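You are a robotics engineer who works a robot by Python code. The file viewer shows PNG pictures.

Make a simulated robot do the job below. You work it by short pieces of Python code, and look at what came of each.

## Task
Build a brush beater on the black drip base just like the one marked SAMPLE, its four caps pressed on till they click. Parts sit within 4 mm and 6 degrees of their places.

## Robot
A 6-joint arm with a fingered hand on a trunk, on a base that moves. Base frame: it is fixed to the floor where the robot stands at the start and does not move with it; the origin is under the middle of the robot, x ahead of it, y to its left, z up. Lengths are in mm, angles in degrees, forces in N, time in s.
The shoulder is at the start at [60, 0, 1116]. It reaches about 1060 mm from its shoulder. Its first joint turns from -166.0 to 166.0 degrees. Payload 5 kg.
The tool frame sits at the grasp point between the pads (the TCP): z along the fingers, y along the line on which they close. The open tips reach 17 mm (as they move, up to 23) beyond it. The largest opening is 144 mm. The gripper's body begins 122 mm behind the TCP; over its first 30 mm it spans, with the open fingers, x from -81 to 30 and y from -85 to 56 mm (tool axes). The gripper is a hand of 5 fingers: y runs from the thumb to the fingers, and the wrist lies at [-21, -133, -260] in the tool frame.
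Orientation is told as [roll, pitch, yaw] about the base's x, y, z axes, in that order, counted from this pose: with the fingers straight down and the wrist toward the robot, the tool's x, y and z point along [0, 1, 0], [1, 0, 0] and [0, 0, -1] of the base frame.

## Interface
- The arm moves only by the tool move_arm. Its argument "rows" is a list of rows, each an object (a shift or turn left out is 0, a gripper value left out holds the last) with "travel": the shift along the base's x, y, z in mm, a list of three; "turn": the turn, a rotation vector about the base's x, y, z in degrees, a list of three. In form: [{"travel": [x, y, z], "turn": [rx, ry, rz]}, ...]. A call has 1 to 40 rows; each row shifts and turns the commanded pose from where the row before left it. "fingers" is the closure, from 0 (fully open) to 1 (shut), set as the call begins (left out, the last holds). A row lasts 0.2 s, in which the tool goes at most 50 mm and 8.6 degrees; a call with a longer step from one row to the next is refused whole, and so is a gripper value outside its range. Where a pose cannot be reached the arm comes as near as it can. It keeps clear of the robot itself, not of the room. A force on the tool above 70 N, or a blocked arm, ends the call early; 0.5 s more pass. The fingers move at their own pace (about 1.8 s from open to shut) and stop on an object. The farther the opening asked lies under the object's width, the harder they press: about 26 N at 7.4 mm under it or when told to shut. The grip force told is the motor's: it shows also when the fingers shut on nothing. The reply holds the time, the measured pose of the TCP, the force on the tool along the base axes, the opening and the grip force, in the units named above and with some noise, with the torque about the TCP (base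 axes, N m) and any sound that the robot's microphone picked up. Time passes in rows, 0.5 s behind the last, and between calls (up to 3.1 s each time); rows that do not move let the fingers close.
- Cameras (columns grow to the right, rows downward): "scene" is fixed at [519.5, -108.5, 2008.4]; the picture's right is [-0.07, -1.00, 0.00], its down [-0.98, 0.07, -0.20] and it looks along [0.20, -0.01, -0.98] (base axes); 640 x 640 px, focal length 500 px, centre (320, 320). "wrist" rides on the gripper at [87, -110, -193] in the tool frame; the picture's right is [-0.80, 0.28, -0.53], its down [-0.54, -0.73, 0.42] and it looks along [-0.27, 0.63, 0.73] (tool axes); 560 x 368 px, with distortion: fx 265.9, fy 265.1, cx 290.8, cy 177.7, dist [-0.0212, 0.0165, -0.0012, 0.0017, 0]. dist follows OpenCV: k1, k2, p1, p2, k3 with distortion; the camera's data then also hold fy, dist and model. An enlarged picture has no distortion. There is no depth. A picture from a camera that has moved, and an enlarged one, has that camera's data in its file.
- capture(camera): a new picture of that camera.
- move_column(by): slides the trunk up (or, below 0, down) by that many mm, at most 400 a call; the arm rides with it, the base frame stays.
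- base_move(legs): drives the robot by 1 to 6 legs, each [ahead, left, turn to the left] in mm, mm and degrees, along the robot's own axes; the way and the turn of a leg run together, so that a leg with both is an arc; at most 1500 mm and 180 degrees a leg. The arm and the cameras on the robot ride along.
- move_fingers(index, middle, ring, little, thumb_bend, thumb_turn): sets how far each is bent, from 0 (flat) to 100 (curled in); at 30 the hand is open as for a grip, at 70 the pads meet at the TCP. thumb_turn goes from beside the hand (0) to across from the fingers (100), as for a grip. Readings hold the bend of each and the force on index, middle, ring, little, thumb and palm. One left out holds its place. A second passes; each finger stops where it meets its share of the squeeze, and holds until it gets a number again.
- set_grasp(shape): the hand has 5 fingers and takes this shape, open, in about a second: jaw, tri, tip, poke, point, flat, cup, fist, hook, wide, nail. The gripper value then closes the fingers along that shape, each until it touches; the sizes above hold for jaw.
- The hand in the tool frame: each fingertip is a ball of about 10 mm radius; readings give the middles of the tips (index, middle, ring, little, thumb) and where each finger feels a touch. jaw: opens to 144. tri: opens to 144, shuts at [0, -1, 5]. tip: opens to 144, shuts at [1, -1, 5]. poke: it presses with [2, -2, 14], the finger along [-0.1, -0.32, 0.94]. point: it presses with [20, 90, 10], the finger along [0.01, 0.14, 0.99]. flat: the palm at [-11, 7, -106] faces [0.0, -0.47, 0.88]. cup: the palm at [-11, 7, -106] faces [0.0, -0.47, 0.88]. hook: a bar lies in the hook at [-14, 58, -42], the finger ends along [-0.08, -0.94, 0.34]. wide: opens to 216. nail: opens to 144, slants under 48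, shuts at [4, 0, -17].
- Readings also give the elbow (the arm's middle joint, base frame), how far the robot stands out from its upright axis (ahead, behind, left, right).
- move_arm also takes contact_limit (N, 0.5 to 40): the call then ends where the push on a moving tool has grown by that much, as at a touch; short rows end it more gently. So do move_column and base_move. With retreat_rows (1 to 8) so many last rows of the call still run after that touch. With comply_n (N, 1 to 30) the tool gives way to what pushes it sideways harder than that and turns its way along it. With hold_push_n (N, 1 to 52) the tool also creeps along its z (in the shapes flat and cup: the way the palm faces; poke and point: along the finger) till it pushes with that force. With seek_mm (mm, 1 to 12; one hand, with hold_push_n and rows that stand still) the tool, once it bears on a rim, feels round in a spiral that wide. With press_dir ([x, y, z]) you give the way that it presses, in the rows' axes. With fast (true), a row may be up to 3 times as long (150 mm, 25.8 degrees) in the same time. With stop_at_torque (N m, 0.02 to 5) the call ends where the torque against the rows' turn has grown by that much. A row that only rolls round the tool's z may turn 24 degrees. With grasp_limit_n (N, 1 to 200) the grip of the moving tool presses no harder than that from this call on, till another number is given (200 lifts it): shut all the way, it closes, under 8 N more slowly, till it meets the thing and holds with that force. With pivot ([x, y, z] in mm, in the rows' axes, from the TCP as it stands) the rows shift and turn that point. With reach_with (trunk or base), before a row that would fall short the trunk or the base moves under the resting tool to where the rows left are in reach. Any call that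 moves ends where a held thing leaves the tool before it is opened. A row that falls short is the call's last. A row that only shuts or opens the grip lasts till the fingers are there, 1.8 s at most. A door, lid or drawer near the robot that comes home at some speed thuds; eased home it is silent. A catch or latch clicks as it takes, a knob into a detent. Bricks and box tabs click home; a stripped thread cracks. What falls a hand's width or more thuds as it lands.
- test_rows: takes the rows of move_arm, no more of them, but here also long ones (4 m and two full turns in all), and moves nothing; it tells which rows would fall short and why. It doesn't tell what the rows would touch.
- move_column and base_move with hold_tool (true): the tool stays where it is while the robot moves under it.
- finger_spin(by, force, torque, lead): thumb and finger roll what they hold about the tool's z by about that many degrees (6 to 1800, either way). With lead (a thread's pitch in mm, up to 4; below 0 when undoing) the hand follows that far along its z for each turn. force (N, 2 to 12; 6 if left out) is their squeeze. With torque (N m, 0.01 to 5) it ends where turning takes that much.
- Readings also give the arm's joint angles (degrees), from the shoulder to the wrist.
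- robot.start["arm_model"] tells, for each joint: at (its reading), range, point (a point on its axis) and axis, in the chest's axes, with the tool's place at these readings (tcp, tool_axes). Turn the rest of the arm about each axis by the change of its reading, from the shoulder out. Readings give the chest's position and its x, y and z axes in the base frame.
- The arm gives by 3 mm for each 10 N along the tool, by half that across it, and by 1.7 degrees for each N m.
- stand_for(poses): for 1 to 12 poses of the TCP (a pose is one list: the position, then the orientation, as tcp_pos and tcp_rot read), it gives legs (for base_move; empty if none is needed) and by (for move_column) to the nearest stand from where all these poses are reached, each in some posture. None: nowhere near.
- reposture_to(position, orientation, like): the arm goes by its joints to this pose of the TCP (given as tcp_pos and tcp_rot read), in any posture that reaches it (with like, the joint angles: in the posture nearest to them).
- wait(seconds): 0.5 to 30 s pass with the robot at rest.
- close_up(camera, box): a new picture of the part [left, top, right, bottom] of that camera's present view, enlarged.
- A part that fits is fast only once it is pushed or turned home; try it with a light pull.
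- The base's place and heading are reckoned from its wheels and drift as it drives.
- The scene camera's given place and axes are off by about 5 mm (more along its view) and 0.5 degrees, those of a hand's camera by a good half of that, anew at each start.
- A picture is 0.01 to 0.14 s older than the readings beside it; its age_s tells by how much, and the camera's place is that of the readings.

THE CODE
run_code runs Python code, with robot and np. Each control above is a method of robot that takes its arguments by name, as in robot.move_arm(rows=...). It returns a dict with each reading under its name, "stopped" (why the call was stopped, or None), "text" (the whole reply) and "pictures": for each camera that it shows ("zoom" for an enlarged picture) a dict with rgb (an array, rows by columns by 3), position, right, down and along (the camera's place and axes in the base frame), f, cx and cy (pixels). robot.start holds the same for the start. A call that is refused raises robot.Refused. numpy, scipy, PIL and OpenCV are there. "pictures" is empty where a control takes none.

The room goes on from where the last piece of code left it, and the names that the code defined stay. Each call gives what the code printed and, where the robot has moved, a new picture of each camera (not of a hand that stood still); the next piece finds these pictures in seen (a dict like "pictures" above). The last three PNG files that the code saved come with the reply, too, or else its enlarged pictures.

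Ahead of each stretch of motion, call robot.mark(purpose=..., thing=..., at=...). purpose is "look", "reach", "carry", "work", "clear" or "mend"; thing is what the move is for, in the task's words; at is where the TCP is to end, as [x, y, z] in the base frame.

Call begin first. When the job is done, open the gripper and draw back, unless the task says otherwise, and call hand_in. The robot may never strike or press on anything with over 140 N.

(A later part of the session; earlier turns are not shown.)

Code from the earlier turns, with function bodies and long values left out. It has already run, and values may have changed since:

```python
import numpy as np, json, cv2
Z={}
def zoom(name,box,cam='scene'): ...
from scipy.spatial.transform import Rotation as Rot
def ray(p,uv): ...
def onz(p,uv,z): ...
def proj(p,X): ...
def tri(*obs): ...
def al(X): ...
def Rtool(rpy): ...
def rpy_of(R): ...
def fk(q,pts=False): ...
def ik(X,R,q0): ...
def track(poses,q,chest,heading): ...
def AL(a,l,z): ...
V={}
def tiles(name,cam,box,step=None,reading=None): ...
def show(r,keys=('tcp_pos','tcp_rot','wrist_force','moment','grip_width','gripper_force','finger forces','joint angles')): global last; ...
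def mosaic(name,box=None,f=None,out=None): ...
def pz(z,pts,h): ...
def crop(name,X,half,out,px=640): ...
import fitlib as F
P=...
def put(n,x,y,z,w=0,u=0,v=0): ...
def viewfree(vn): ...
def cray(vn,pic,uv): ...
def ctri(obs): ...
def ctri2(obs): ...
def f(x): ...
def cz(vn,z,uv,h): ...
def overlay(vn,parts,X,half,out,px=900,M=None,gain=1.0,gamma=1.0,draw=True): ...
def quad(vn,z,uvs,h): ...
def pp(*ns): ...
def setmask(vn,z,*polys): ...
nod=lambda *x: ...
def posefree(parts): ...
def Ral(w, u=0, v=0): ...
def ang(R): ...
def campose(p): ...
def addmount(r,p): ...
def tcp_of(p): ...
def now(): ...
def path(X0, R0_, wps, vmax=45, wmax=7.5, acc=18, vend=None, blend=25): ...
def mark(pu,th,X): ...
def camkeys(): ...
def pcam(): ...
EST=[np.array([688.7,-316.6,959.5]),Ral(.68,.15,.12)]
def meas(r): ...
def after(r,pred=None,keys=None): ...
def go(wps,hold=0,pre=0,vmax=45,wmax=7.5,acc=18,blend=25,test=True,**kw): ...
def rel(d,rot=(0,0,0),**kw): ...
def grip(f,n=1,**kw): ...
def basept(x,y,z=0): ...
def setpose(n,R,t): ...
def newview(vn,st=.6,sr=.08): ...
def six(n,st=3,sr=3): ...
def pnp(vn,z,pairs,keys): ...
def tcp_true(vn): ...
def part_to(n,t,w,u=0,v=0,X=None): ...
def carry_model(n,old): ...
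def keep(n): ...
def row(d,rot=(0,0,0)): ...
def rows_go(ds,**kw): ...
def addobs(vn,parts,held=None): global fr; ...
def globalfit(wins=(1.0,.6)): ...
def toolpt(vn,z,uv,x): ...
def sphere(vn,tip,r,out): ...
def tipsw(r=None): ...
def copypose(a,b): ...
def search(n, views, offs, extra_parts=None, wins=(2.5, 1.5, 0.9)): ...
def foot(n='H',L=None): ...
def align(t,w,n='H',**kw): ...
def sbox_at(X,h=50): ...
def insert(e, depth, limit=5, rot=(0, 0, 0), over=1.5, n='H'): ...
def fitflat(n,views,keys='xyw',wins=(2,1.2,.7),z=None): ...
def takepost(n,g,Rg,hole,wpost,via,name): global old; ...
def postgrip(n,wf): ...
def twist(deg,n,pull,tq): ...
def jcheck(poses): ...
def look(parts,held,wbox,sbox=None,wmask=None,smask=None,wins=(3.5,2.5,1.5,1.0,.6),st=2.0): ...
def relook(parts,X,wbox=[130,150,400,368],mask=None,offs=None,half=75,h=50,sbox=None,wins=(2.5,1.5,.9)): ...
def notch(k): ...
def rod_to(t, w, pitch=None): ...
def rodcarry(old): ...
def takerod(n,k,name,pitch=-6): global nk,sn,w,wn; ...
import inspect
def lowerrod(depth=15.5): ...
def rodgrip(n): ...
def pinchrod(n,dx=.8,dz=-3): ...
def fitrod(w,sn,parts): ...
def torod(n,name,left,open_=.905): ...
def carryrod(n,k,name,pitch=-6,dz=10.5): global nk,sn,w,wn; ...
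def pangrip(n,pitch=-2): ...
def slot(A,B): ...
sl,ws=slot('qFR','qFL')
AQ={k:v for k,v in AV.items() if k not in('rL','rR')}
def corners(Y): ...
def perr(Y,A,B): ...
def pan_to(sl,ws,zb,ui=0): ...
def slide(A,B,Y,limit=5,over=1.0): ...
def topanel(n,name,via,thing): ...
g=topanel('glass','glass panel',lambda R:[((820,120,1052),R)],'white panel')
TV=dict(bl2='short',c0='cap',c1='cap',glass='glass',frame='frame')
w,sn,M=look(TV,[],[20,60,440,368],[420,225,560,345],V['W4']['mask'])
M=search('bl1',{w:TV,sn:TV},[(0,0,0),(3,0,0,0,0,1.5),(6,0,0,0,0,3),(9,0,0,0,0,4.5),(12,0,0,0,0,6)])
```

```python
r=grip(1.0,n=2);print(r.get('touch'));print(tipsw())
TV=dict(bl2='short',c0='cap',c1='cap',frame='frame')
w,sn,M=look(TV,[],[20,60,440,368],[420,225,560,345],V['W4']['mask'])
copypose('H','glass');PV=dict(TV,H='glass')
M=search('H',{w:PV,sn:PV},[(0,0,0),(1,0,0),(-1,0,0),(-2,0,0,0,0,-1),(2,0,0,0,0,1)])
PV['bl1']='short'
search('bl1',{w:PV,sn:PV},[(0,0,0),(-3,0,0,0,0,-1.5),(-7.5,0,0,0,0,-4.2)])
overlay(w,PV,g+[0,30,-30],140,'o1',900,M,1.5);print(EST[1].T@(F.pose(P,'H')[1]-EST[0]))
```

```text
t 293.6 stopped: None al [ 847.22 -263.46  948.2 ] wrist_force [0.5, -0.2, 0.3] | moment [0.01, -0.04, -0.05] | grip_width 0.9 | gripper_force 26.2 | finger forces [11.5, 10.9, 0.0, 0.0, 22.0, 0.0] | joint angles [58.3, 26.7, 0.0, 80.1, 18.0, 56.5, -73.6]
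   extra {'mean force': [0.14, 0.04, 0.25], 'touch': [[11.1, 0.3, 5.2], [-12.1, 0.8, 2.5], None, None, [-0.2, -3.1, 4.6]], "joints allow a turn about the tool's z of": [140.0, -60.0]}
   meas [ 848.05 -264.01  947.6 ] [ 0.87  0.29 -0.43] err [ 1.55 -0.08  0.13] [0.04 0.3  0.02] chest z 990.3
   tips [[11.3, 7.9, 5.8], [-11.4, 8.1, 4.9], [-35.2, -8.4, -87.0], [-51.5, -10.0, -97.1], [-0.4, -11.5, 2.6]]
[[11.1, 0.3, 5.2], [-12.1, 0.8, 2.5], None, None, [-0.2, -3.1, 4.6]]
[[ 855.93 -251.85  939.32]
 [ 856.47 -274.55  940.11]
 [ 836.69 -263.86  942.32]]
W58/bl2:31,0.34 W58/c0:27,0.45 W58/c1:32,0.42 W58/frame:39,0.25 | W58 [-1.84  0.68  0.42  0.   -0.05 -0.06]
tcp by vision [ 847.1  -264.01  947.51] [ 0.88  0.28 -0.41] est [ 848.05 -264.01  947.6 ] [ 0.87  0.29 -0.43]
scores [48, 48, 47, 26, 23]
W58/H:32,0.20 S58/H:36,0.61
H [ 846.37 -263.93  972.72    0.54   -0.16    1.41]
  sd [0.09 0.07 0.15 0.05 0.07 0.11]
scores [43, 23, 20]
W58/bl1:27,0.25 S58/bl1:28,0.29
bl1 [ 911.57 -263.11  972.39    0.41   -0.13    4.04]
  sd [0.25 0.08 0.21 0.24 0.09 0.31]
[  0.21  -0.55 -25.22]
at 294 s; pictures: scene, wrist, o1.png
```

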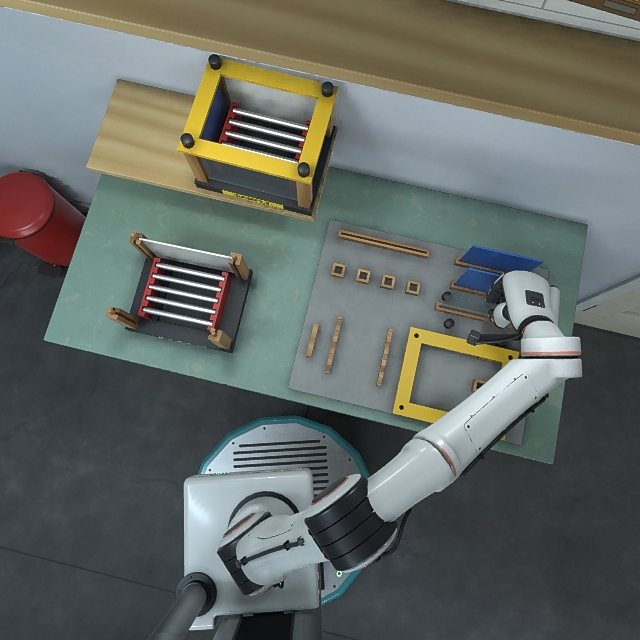

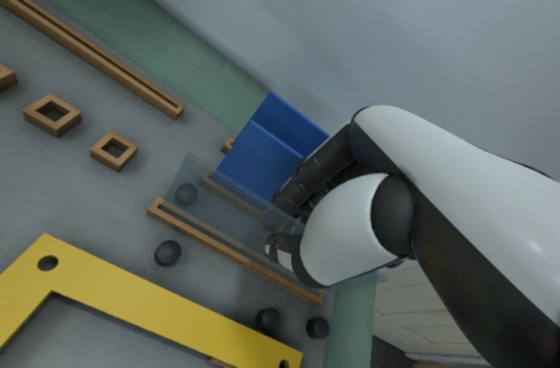

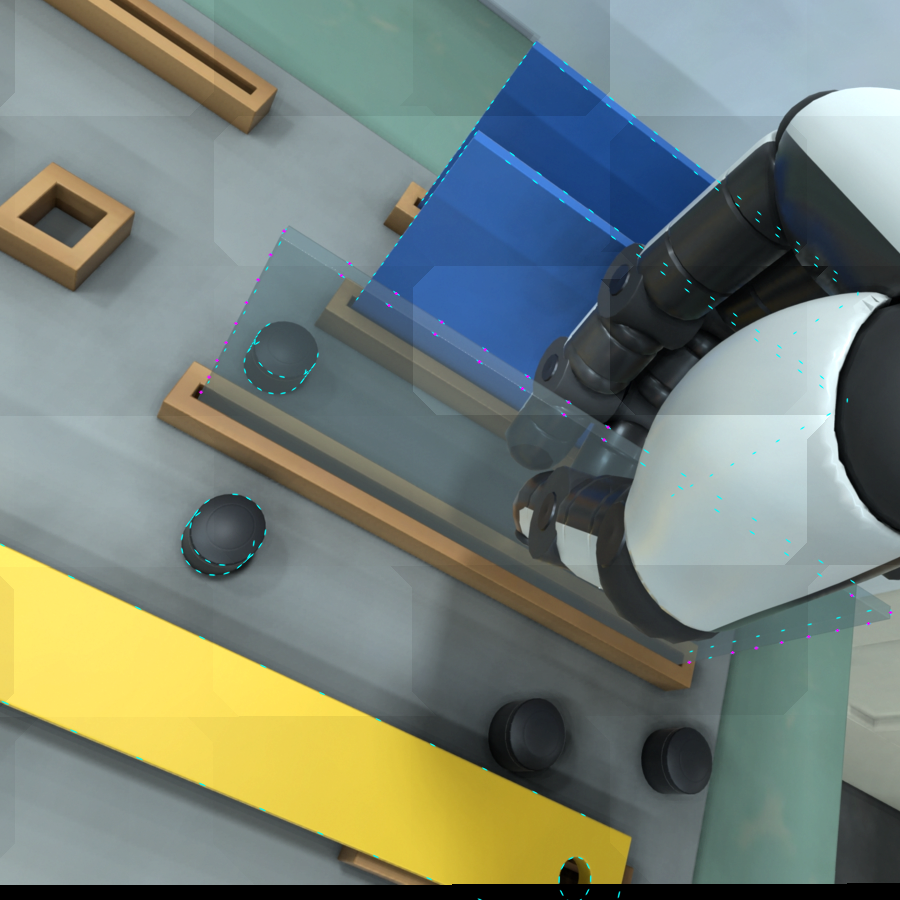

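```python
sl,ws=slot('qNR','qNL');print(sl,ws)
e=pan_to(sl,ws,1016);X=EST[0];old=list(EST)
wps=[(X+[0,0,35],EST[1]),((815,-170,1060),e[1]),((770,110,1124),e[1]),((690,320,1124),e[1]),(e[0]+[5,-12,10],e[1]),e]
rows=path(*EST,wps+[(e[0]-[0,0,147],e[1])],45,7.5,10,blend=25);tr=robot.test_rows(rows=rows)['text'];print(len(rows),tr)
if 'every row is in reach' in tr:
    mark('carry','glass panel',e[0]-[0,0,145])
    r=go(wps,acc=10,blend=25,hold=2);carry_model('H',old);print(r['fingertips'],r.get('touch'))
    AP=dict(AQ,white='long',H='glassF')
    w,sn=relook(AP,sl+[0,0,40],wbox=[80,40,440,368],sbox=[80,225,260,365],half=140,offs=[(0,0,0),(1,0,0),(-1,0,0),(0,1,0),(0,-1,0),(0,0,0,0,0,1.5),(0,0,0,0,0,-1.5),(-1,0,0,0,0,-3)])
    perr(P['lY'],'qNR','qNL');print(EST[1].T@(F.pose(P,'H')[1]-EST[0]))
```

```text
[635.57 403.27 990.88] 1.8430609346686013
25 every row is in reach
fingertips at the last pose, as now bent (base frame): [[740.0, 202.0, 956.0], [734.0, 179.0, 957.0], [708.0, 162.0, 1050.0], [702.0, 147.0, 1058.0], [718.0, 196.0, 959.0]]
t 299.3 stopped: None al [ 636.07  406.46 1109.3 ] wrist_force [-0.4, 0.7, -1.8] | moment [0.03, -0.02, 0.04] | grip_width 1.3 | gripper_force 26.2 | finger forces [12.0, 10.5, 0.0, 0.1, 22.5, 0.1] | joint angles [-31.6, -14.7, 0.0, 107.0, -51.6, 73.4, 35.0]
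   extra {'mean force': [0.17, 0.25, -1.3], 'touch': [[11.1, 1.1, 4.8], [-12.3, 1.0, 3.7], None, None, [-0.3, -2.6, 3.3]], "joints allow a turn about the tool's z of": [90.0, -140.0]}
   meas [ 635.19  405.91 1109.04] [ 2.21  0.31 -2.02] err [-1.73  2.62  0.23] [-0.18 -0.21  0.02] chest z 990.8
[[11.4, 8.0, 5.2], [-12.8, 8.0, 4.9], [-36.3, -6.1, -92.9], [-52.7, -8.3, -100.4], [-0.4, -11.5, 2.6]] [[11.1, 1.1, 4.8], [-12.3, 1.0, 3.7], None, None, [-0.3, -2.6, 3.3]]
W59/base:65,1.31 W59/qFL:51,0.88 W59/qFR:1,0.26 W59/qNL:73,0.46 W59/qNR:59,0.48 W59/white:18,0.53 | W59 [ 1.31 -1.27 -0.07  0.12  0.02 -0.04]
tcp by vision [ 635.49  404.41 1108.5 ] [ 2.17  0.45 -1.92] est [ 635.19  405.91 1109.04] [ 2.21  0.31 -2.02]
scores [41, 41, 41, 39, 35, 30, 27, 21]
W59/H:41,0.52 S59/H:41,0.73
H [ 635.38  404.24 1133.92    2.08    0.2     1.53]
  sd [0.08 0.12 0.13 0.04 0.08 0.05]
corner errors (across, along, up): qNR [-2.89  1.5  24.62] qNL [-3.71  1.49 25.54] lean [ 1.53 -0.25]
[ -0.     0.75 -25.41]
at 299 s; pictures: scene, wrist, o1.png, o2.png
```

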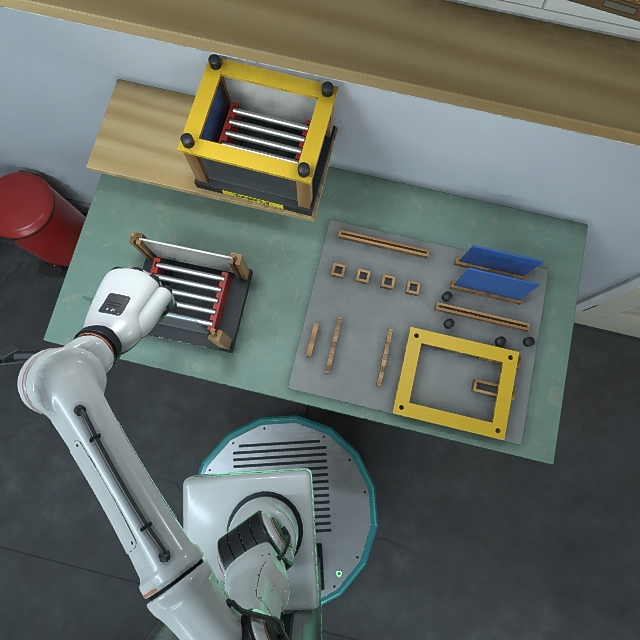

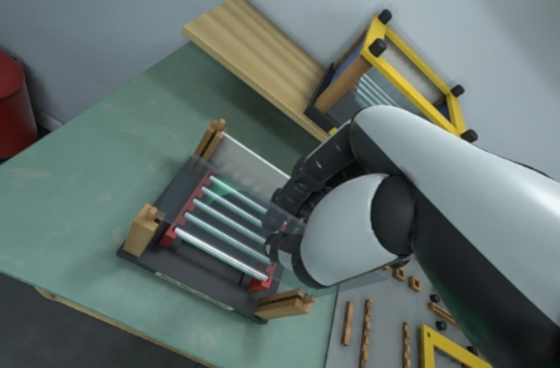

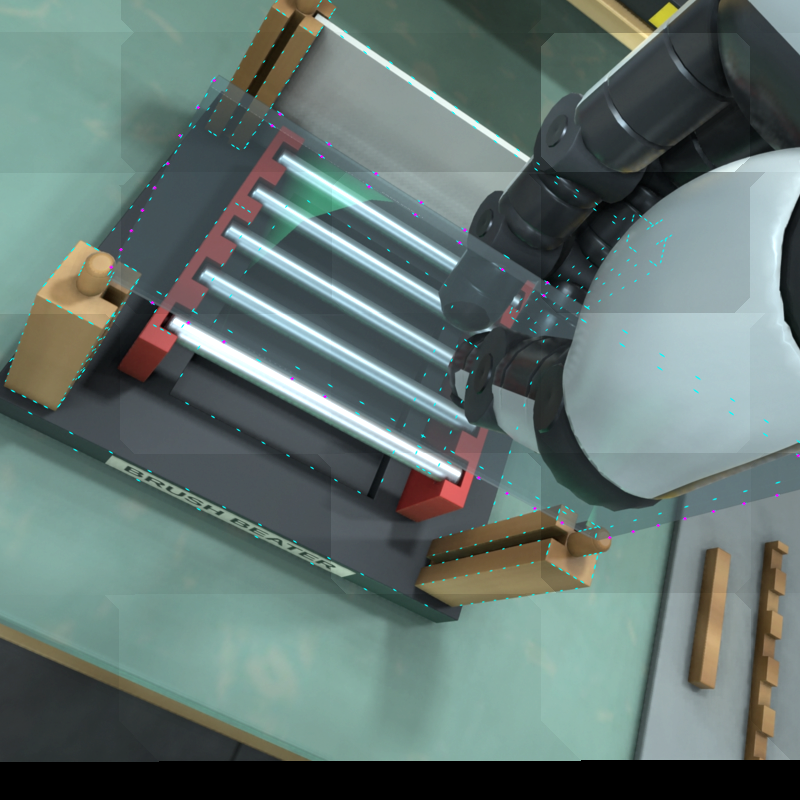

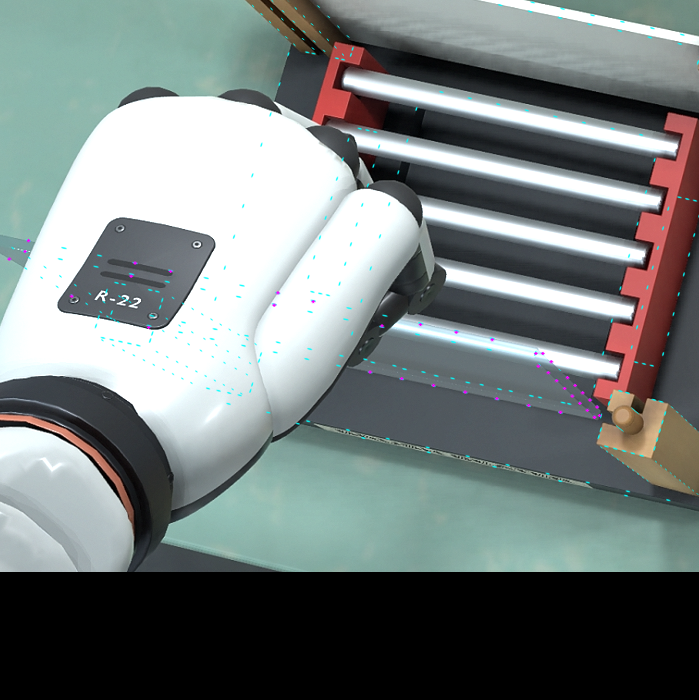

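```python
c=corners(P['lY'])
overlay(w,AP,c[1]+[0,-12,8],35,'o1',700,None,1.8);overlay(w,AP,c[0]+[0,12,8],35,'o2',700,None,1.6);overlay(sn,AP,c[0]+[0,15,20],45,'o3',700,None,1.5)
```

```text
at 299 s; pictures: o1.png, o2.png, o3.png
```

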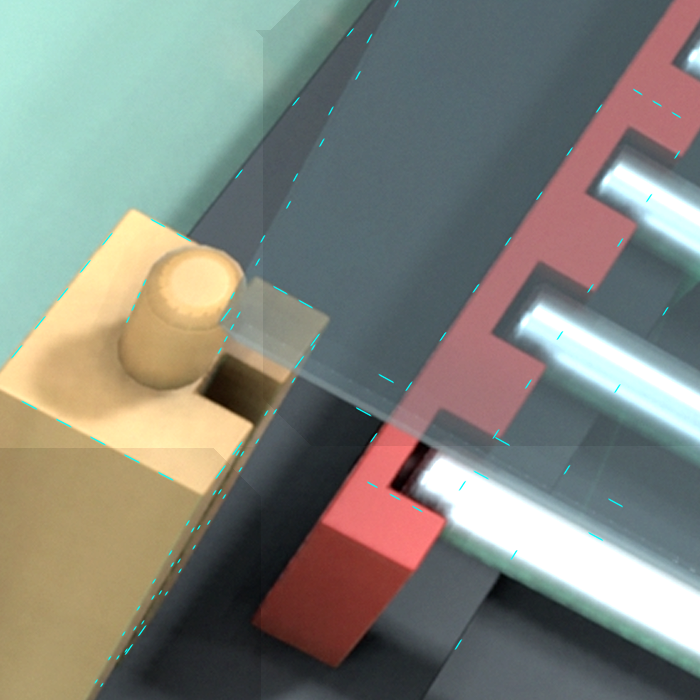

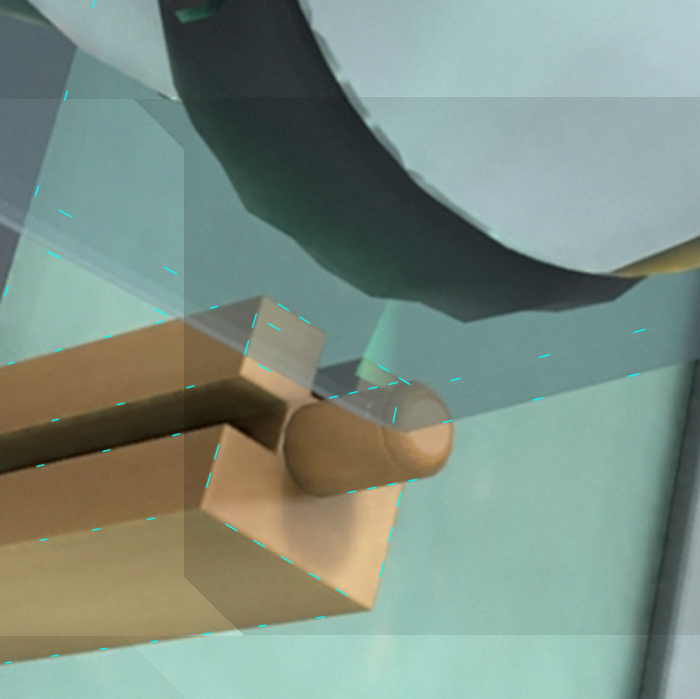

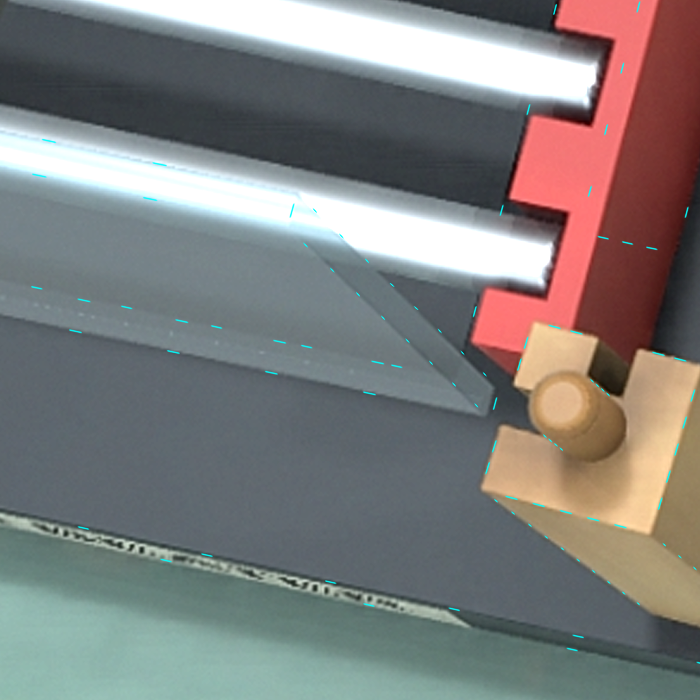

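```python
AP=dict(AQ,white='long',H='longF')
M=search('H',{w:AP,sn:AP},[(0,0,0),(.5,0,0),(-.5,0,0)],wins=(1.2,.8));perr(P['lY'],'qNR','qNL')
old=list(EST);r=go([pan_to(sl,ws,1013.5),pan_to(sl,ws,993.2)],acc=3,vmax=8,blend=2,hold=2);carry_model('H',old)
w,sn=relook(AP,sl+[0,0,20],wbox=[80,100,440,368],sbox=[160,280,250,365],half=140,offs=[(0,0,0),(1,0,0),(-1,0,0),(0,1,0),(0,-1,0)],wins=(1.5,1,.7))
perr(P['lY'],'qNR','qNL')
overlay(w,AP,F.pose(P,'qNL')[1]+[0,-8,0],25,'o1',600,None,1.4);overlay(w,AP,F.pose(P,'qNR')[1]+[0,8,0],25,'o2',600,None,1.4);overlay(sn,AP,F.pose(P,'qNR')[1]+[0,12,5],30,'o3',600,None,1.3)
```

```text
scores [42, 41, 35]
W59/H:40,0.46 S59/H:37,0.70
H [ 635.39  404.22 1133.91    2.08    0.2     1.54]
  sd [0.08 0.12 0.14 0.04 0.08 0.05]
corner errors (across, along, up): qNR [-2.88  1.48 24.61] qNL [-3.72  1.48 25.54] lean [ 1.53 -0.25]
t 301.1 stopped: None al [ 637.52  405.55 1086.9 ] wrist_force [-0.3, -0.3, -0.5] | moment [0.03, -0.01, 0.01] | grip_width 0.8 | gripper_force 26.4 | finger forces [11.8, 10.7, 0.0, 0.1, 22.6, 0.0] | joint angles [-32.2, -15.3, 0.0, 111.2, -52.9, 69.3, 39.8]
   extra {'mean force': [-0.16, 0.06, -1.21], 'touch': [[12.2, 0.6, 4.7], [-13.2, 1.0, 4.5], None, None, [-0.1, -3.2, 3.9]], "joints allow a turn about the tool's z of": [100.0, -150.0]}
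   meas [ 636.47  405.01 1086.3 ] [ 2.14  0.22 -3.34] err [0.12 1.64 0.51] [-0.03  0.12  0.19] chest z 990.8
W60/base:63,1.19 W60/qFL:56,0.83 W60/qNL:72,0.36 W60/qNR:58,0.38 W60/white:18,0.43 | W60 [ 1.25 -1.48  0.08  0.2   0.01 -0.05]
tcp by vision [ 636.58  403.54 1085.49] [ 2.12  0.4  -3.28] est [ 636.47  405.01 1086.3 ] [ 2.14  0.22 -3.34]
scores [40, 40, 37, 33, 31]
W60/H:43,0.57 S60/H:30,0.37
H [ 635.55  402.98 1111.1     2.6     0.6    -0.04]
  sd [0.16 0.11 0.25 0.06 0.08 0.05]
corner errors (across, along, up): qNR [1.46 0.97 1.15] qNL [-1.25  0.94  3.3 ] lean [-0.06 -0.6 ]
at 301 s; pictures: scene, wrist, o1.png, o2.png, o3.png
```

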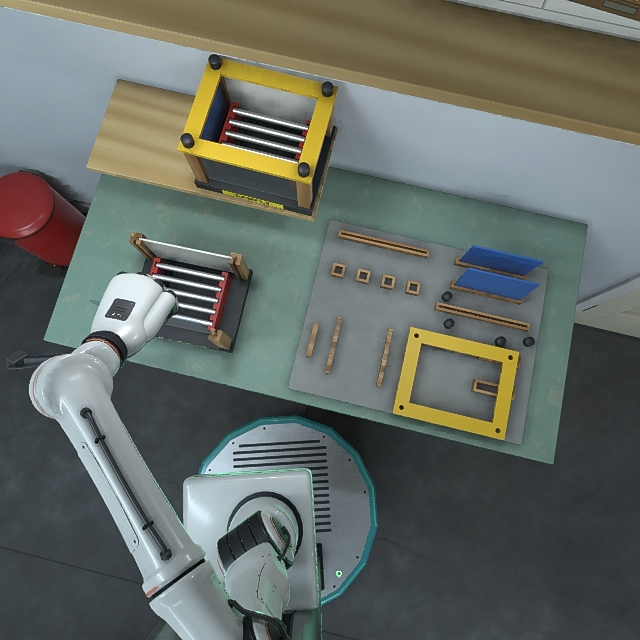

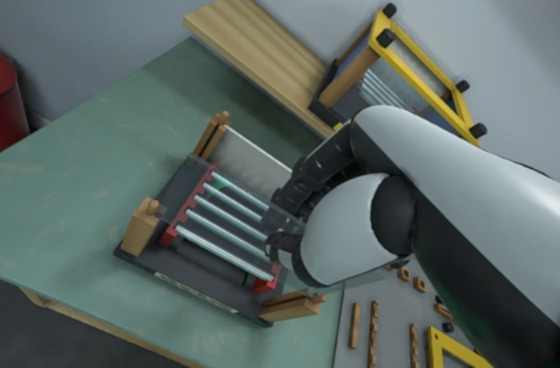

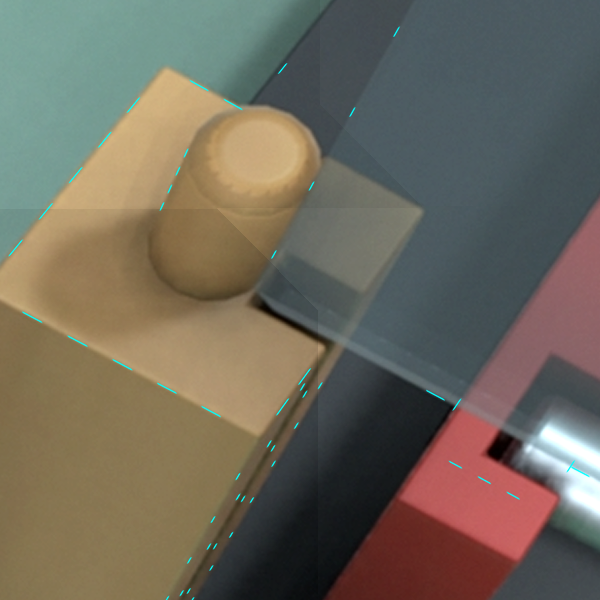

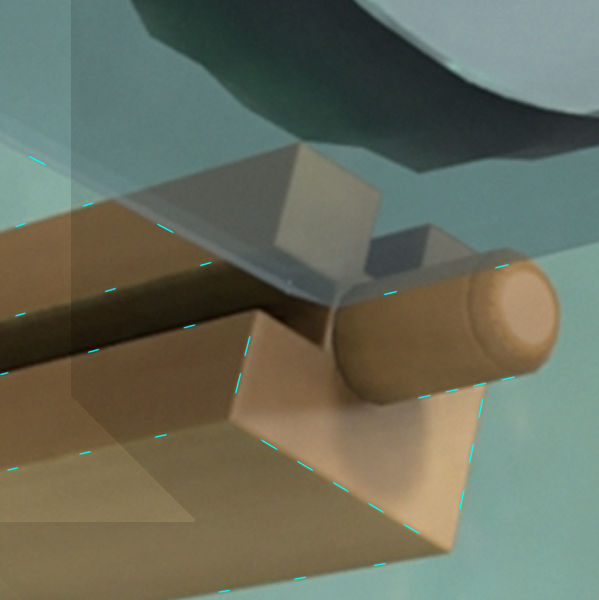

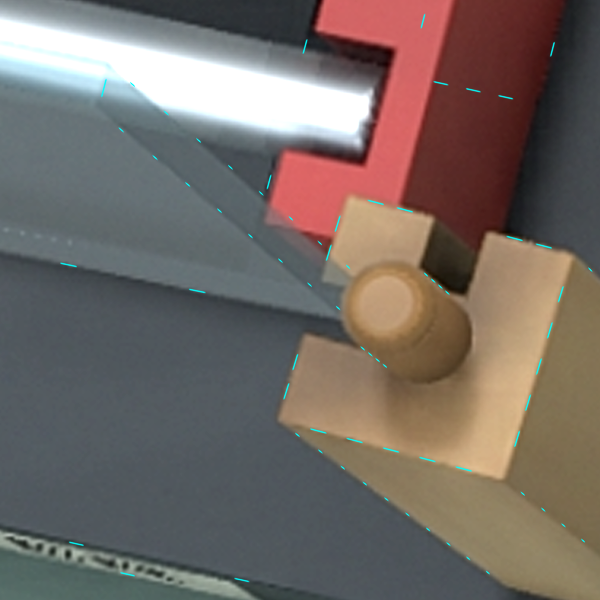

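```python
def slide(A,B,Y,limit=5,over=.5):
    sl,ws=slot(A,B);Rs=F.rv((0,0,ws));old=list(EST);c=corners(Y);zb=(c[0][2]+c[1][2])/2
    X1,R1=pan_to(sl,ws,zb);rot=Rot.from_matrix(R1@EST[1].T).as_rotvec(degrees=True)
    ds=[(X1-EST[0],rot)];rem=zb-871+over;st=[.4,.8,1.5,2,2.5,3,4]
    while rem>1e-6:
        d=st.pop(0) if st else (5 if rem>10 else 2);d=min(d,rem);ds.append([0,0,-d]);rem-=d
    print('first',ds[0],len(ds))
    r=rows_go(ds,contact_limit=limit);carry_model('H',old);print('bottom z',[round(q[2],1) for q in corners(Y)],r.get('touch'));return r
r=slide('qNR','qNL',P['lY'])
tiles('St2','scene',[90,260,260,365]);overlay('St2',dict(AQ,H='long'),sl+[0,0,-20],140,'o2',900,draw=False)
```

```text
first (array([-0.,  0.,  0.]), array([-0.6 ,  0.05, -0.76])) 33
t 308.1 stopped: None al [637.37 404.35 965.9 ] wrist_force [-0.3, -1.4, 3.0] | moment [0.0, 0.02, -0.01] | grip_width 0.8 | gripper_force 25.9 | finger forces [12.5, 11.3, 0.0, 0.0, 24.1, 0.0] | joint angles [-32.7, -11.5, 0.0, 124.9, -57.5, 54.2, 59.6]
   extra {'touch': [[12.1, 1.1, 4.9], [-13.0, 1.4, 5.1], None, None, [-0.1, -2.2, 3.8]], "joints allow a turn about the tool's z of": [180.0, -30.0]}
   meas [636.86 403.68 965.67] [ 1.1  -0.4  -3.53] err [0.28 0.14 2.78] [-0.14 -0.3  -0.28] chest z 990.9
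bottom z [873.5, 873.0] [[12.1, 1.1, 4.9], [-13.0, 1.4, 5.1], None, None, [-0.1, -2.2, 3.8]]
at 308 s; pictures: scene, wrist, o2.png
```

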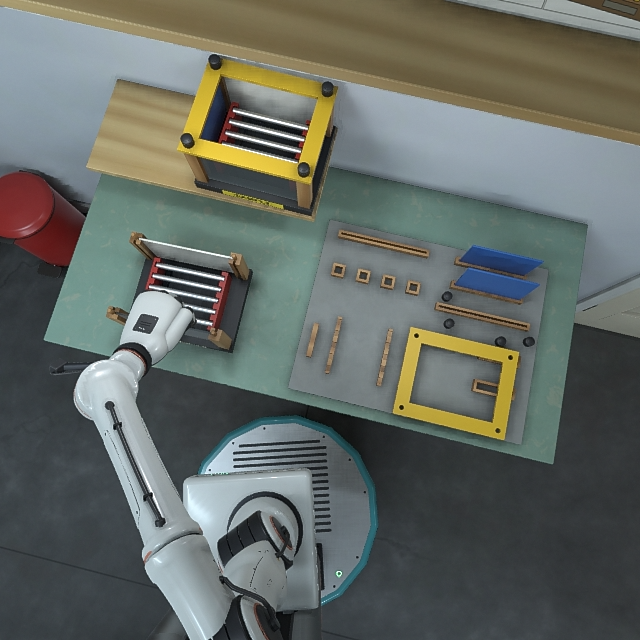

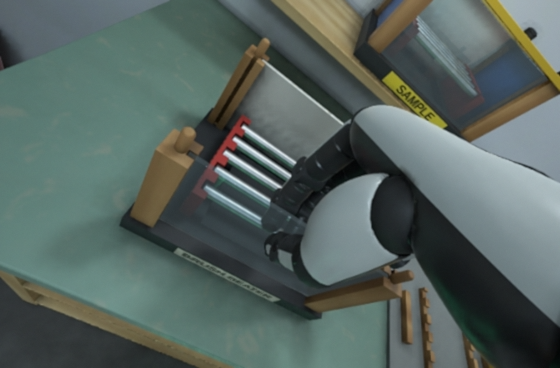

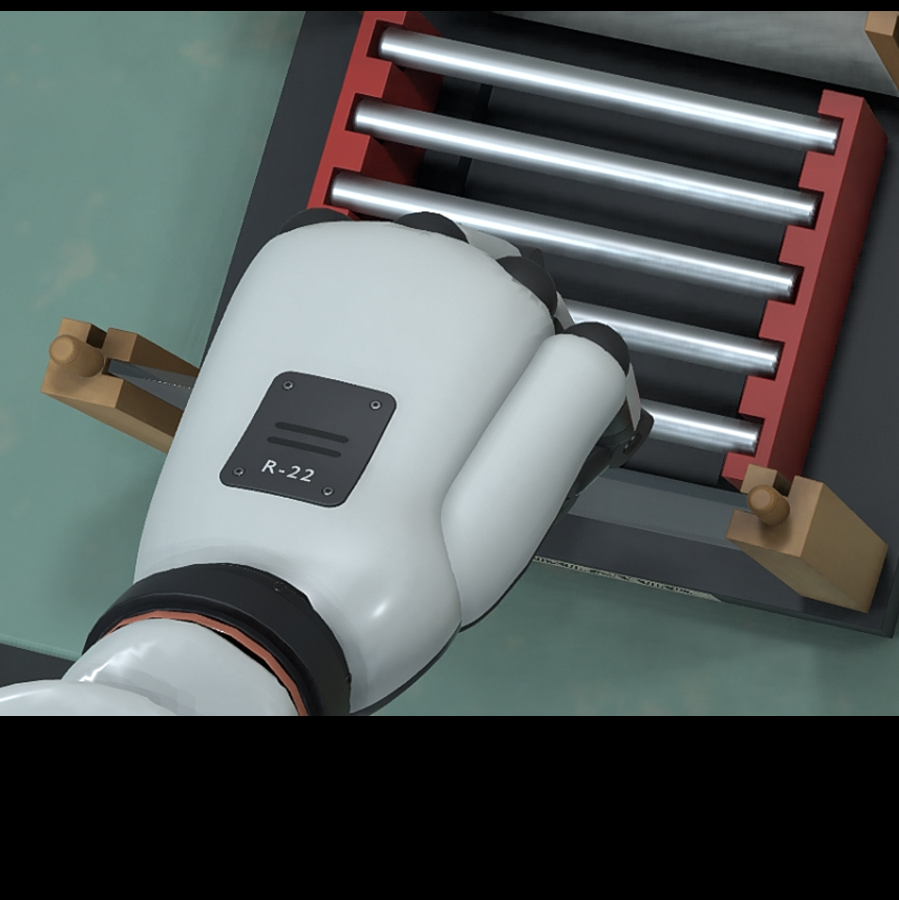

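```python
put('glassin',sl[0],sl[1],990,ws)
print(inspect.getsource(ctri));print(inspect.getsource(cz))
overlay('W57',{},g+[40,30,-10],90,'o1',900,None,1.5);overlay('S57',{},g+[50,30,-10],120,'o2',900,None,1.2)
def tri2(obs):
    A=np.zeros((3,3));b=np.zeros(3);L=[]
    for vn,out,(x,y) in obs:
        q=Z[out];R,c=F.camera(P,V,vn)[:2];d=np.array([(x+.5-q['cx'])/q['f'],(y+.5-q['cy'])/q['f'],1]);
        # direction in the bench frame
        X1=np.array([[900.,-250,900]]);n,zz=F.pn((R,c),X1);d1=np.r_[n[0],1]*zz[0]
        d=R@d if np.allclose(R@d1,X1[0]-c,atol=1e-3) else R.T@d
        d/=np.linalg.norm(d);Mx=np.eye(3)-np.outer(d,d);A+=Mx;b+=Mx@c;L.append((Mx,c))
    X=np.linalg.solve(A,b);return X,[np.linalg.norm(Mx@(X-c)) for Mx,c in L]
Xt,Rt=tcp_true('W57')
for nm,a,b in(('DIP',(503,467),(482,510)),('PIP',(613,325),(525,432))):
    X,e=tri2([('W57','o1',a),('S57','o2',b)]);print(nm,X,np.round(e,1),'tool',Rt.T@(X-Xt))
```

```text
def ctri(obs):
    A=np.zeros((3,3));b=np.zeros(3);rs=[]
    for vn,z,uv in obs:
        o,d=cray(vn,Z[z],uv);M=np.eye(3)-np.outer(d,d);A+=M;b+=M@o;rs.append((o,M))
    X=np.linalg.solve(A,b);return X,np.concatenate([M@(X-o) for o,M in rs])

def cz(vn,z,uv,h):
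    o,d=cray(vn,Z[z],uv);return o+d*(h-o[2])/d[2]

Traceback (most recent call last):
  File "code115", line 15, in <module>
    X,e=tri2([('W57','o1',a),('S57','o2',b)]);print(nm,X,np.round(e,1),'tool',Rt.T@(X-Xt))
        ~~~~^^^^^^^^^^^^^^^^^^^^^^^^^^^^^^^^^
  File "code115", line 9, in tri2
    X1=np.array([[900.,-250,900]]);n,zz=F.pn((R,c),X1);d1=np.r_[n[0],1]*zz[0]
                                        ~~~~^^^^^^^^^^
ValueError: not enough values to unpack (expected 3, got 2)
at 308 s; pictures: o1.png, o2.png
```

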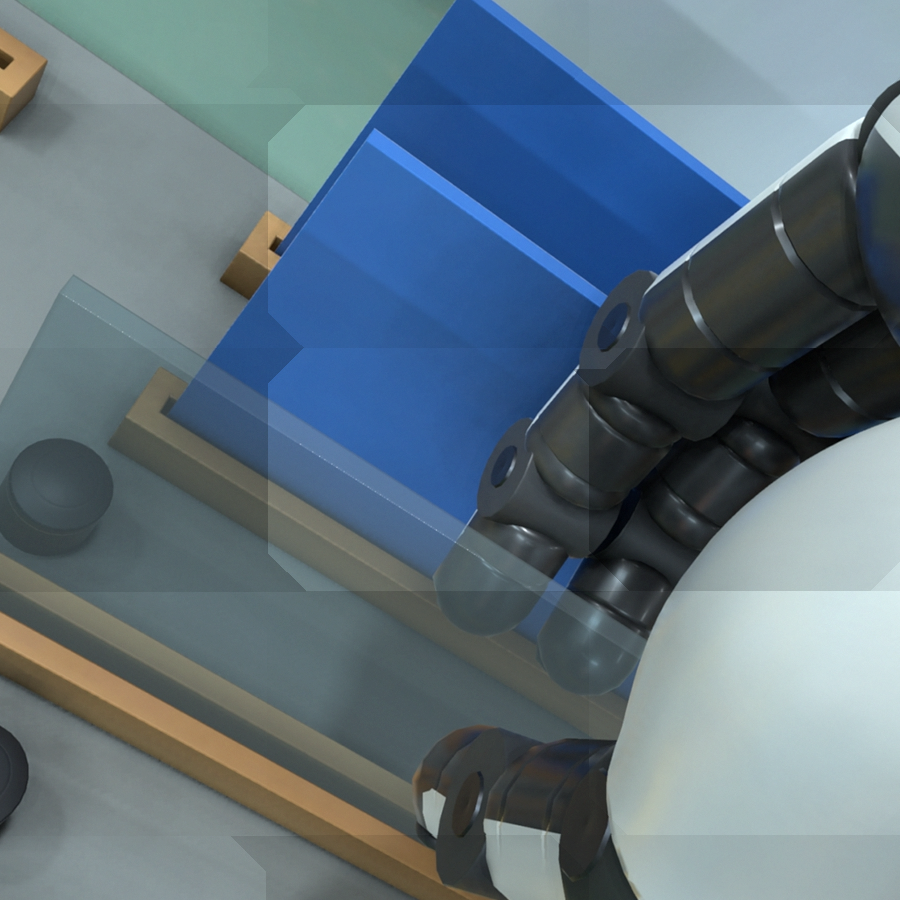

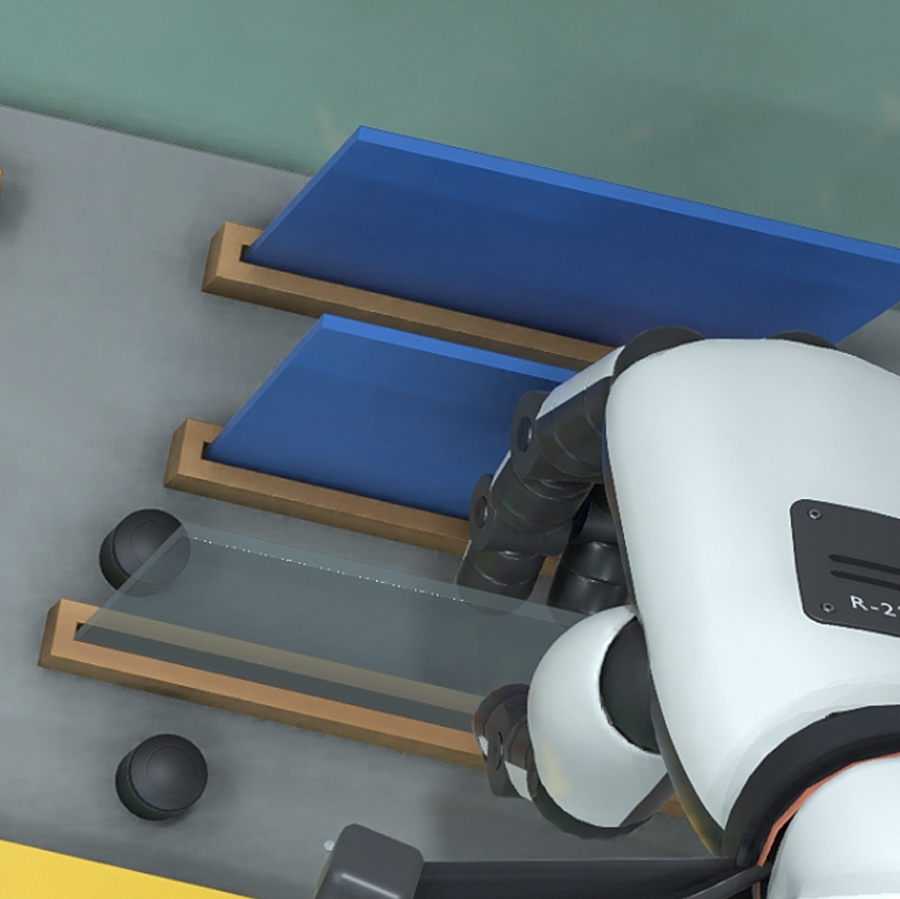

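```python
for nm,a,b in(('DIP',(503,467),(482,510)),('PIP',(613,325),(525,432))):
    X,e=ctri([('W57','o1',a),('S57','o2',b)]);print(nm,X,np.round(e,1),'tool',Rt.T@(X-Xt))
for nm,a,b in (('PIPdisc top',(650,272),(531,392)),('DIP disc top',(528,420),(487,476))):
    X,e=ctri([('W57','o1',a),('S57','o2',b)]);print(nm,X,np.round(e,1),'tool',Rt.T@(X-Xt))
```

```text
DIP [ 876.66 -239.92  955.34] [-0.  -0.1  0.   0.   0.1 -0. ] tool [23.59 30.61 -7.39]
PIP [ 887.43 -236.68  991.23] [-0.  -0.2  0.   0.   0.2 -0. ] tool [ 26.83  41.88 -43.11]
PIPdisc top [ 895.36 -235.39  998.71] [ 0.1  1.  -0.2 -0.1 -1.   0.2] tool [ 28.03  49.92 -50.49]
DIP disc top [ 883.66 -238.11  962.25] [ 0.   0.3 -0.1 -0.  -0.3  0.1] tool [ 25.34  37.72 -14.19]
at 308 s; pictures: none, as the robot has not moved
```

```python
print(slot('qNL','qFL'),slot('qNR','qFR'))
gb=np.array([904.3,-263.2,954.3]);Rb=Ral(.45,0,-3.3)
def yawR(w): return F.rv((0,0,w-.45))@Rb
for (A,B) in(('qNL','qFL'),('qNR','qFR')):
  for add in (180,0):
    sl,ws=slot(A,B);wt=ws+add;Re=yawR(wt);e=np.array([sl[0],sl[1],1117])
    wps=[(EST[0]+[0,0,88],EST[1]),((770,150,1052),Rb),(gb+[4,0,80],Rb),(gb,Rb),(gb+[0,0,35],Rb),((850,-200,1060),yawR(wt*.1)),((790,60,1130),yawR(wt*.65)),(e+[0,-15,13],Re),(e,Re),(e-[0,0,146],Re)]
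    rows=path(*EST,wps,150,25,100,blend=5);print(A,wt,len(rows),robot.test_rows(rows=rows)['text'][:330])
```

```text
(array([715.3 , 513.43, 991.07]), -88.62281486287092) (array([721.44, 297.38, 991.13]), -88.21721071271324)
qNL 91.37718513712908 15 every row is in reach
fingertips at the last pose, as now bent (base frame): [[828.0, 284.0, 965.0], [852.0, 278.0, 965.0], [869.0, 252.0, 1062.0], [883.0, 246.0, 1069.0], [834.0, 263.0, 966.0]]
qNL -88.62281486287092 15 would fall short: row 13, 14, 15 (row 13: joint 5 at its end (1 is at the shoulder); short by 82.0 mm and 6.0 degrees; another posture of the arm reaches the last pose; with reach_with the robot looks for a place from which the rows are in reach)
fingertips at the last pose, as now bent (base frame): [[846.0, 262.0, 965.0], [822
qNR 91.78278928728676 13 every row is in reach
fingertips at the last pose, as now bent (base frame): [[769.0, 76.0, 965.0], [793.0, 70.0, 965.0], [809.0, 45.0, 1062.0], [824.0, 38.0, 1069.0], [775.0, 55.0, 966.0]]
qNR -88.21721071271324 13 every row is in reach
fingertips at the last pose, as now bent (base frame): [[787.0, 54.0, 965.0], [763.0, 61.0, 965.0], [746.0, 86.0, 1062.0], [732.0, 92.0, 1069.0], [781.0, 76.0, 965.0]]
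at 308 s; pictures: scene, wrist
```

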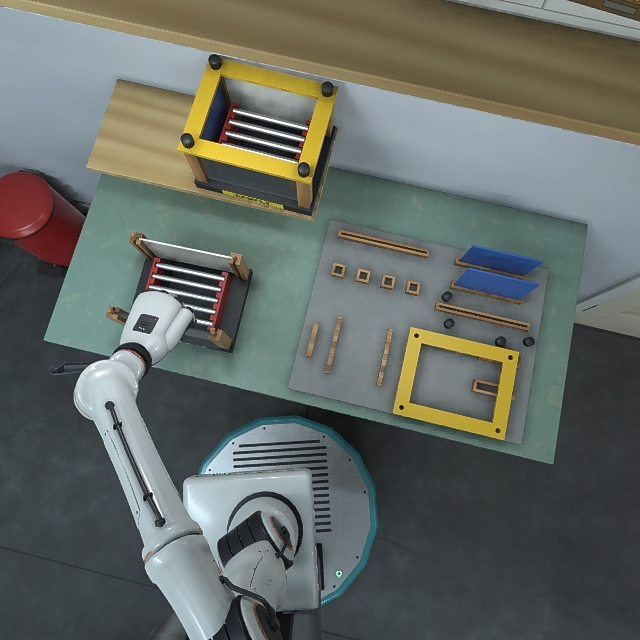

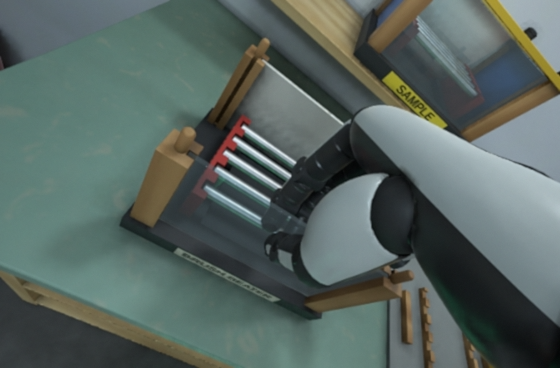

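```python
mark('clear','glass panel',EST[0]+[0,0,85])
grip(.885)
g=gb;mark('reach','blue panel',g);X=EST[0]
wps=[(X+[0,0,86],EST[1]),((770,150,1052),Rb),(g+[4.5,0,80],Rb),(g+[4.5,0,30],Rb),(g,Rb)]
r=go(wps,acc=13,blend=22,hold=1);print(r['fingertips'],r.get('touch'))
TV=dict(bl2='short',c0='cap',c1='cap',frame='frame',h2='hold')
w,sn,M=look(TV,[],[20,60,440,368],[420,205,560,345],V['W4']['mask'])
TV['bl1']='short'
M=search('bl1',{w:TV,sn:TV},[(0,0,0),(-3,0,0,0,0,-1.5),(-7.5,0,0,0,0,-4.2)])
overlay(w,TV,g+[0,30,-30],130,'o1',900,M);print(tipsw())
tiles(sn,'scene',[95,220,260,360]);overlay(sn,dict(AQ,white='long',glassin='long'),basept(0,0,70),155,'o2',800)
```

```text
t 310.0 stopped: None al [637.62 404.22 966.3 ] wrist_force [0.2, 0.7, -0.2] | moment [0.0, -0.03, 0.0] | grip_width 18.4 | gripper_force 0.0 | finger forces [0.1, 0.1, 0.1, 0.0, 0.0, 0.1] | joint angles [-32.6, -11.5, 0.0, 124.8, -57.3, 54.2, 59.3]
   extra {'mean force': [-0.17, -0.12, 0.0], "joints allow a turn about the tool's z of": [180.0, -30.0]}
   meas [636.97 403.7  966.09] [ 1.11 -0.36 -3.45] err [0.11 0.02 0.43] [0.04 0.08 0.01] chest z 990.8
   tips [[11.7, 18.1, 4.5], [-13.6, 18.0, 6.0], [-35.0, -9.7, -82.8], [-51.9, -12.3, -87.9], [-0.7, -18.5, 4.0]]
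t 315.8 stopped: None al [ 903.71 -262.95  952.5 ] wrist_force [-1.1, -0.4, 0.6] | moment [0.02, -0.01, -0.03] | grip_width 18.4 | gripper_force 0.0 | finger forces [0.0, 0.0, 0.0, 0.1, 0.0, 0.0] | joint angles [55.3, 32.5, 0.0, 71.5, 18.0, 55.2, -69.6]
   extra {"joints allow a turn about the tool's z of": [120.0, -40.0]}
   meas [ 903.51 -263.07  951.8 ] [ 0.56 -0.33 -2.98] err [-0.79  0.13 -2.5 ] [-0.34  0.32  0.1 ] chest z 990.5
[[11.7, 18.1, 4.5], [-13.6, 18.0, 6.0], [-34.6, -9.0, -78.4], [-51.4, -13.1, -88.0], [-0.7, -18.5, 4.0]] None
W61/bl2:27,0.56 W61/c0:31,0.42 W61/c1:19,0.55 W61/frame:5,0.56 | W61 [ 0.26 -0.46  0.47  0.05 -0.04 -0.02]
tcp by vision [ 903.67 -263.55  951.59] [ 0.62 -0.24 -2.9 ] est [ 903.51 -263.07  951.8 ] [ 0.56 -0.33 -2.98]
scores [40, 24, 21]
W61/bl1:25,0.28 S61/bl1:33,0.36
bl1 [ 911.25 -263.15  972.54    0.34   -0.18    3.7 ]
  sd [0.19 0.08 0.31 0.17 0.09 0.36]
[[ 922.08 -250.98  945.36]
 [ 922.32 -276.29  943.97]
 [ 885.63 -263.78  944.07]]
at 316 s; pictures: scene, wrist, o1.png, o2.png
```

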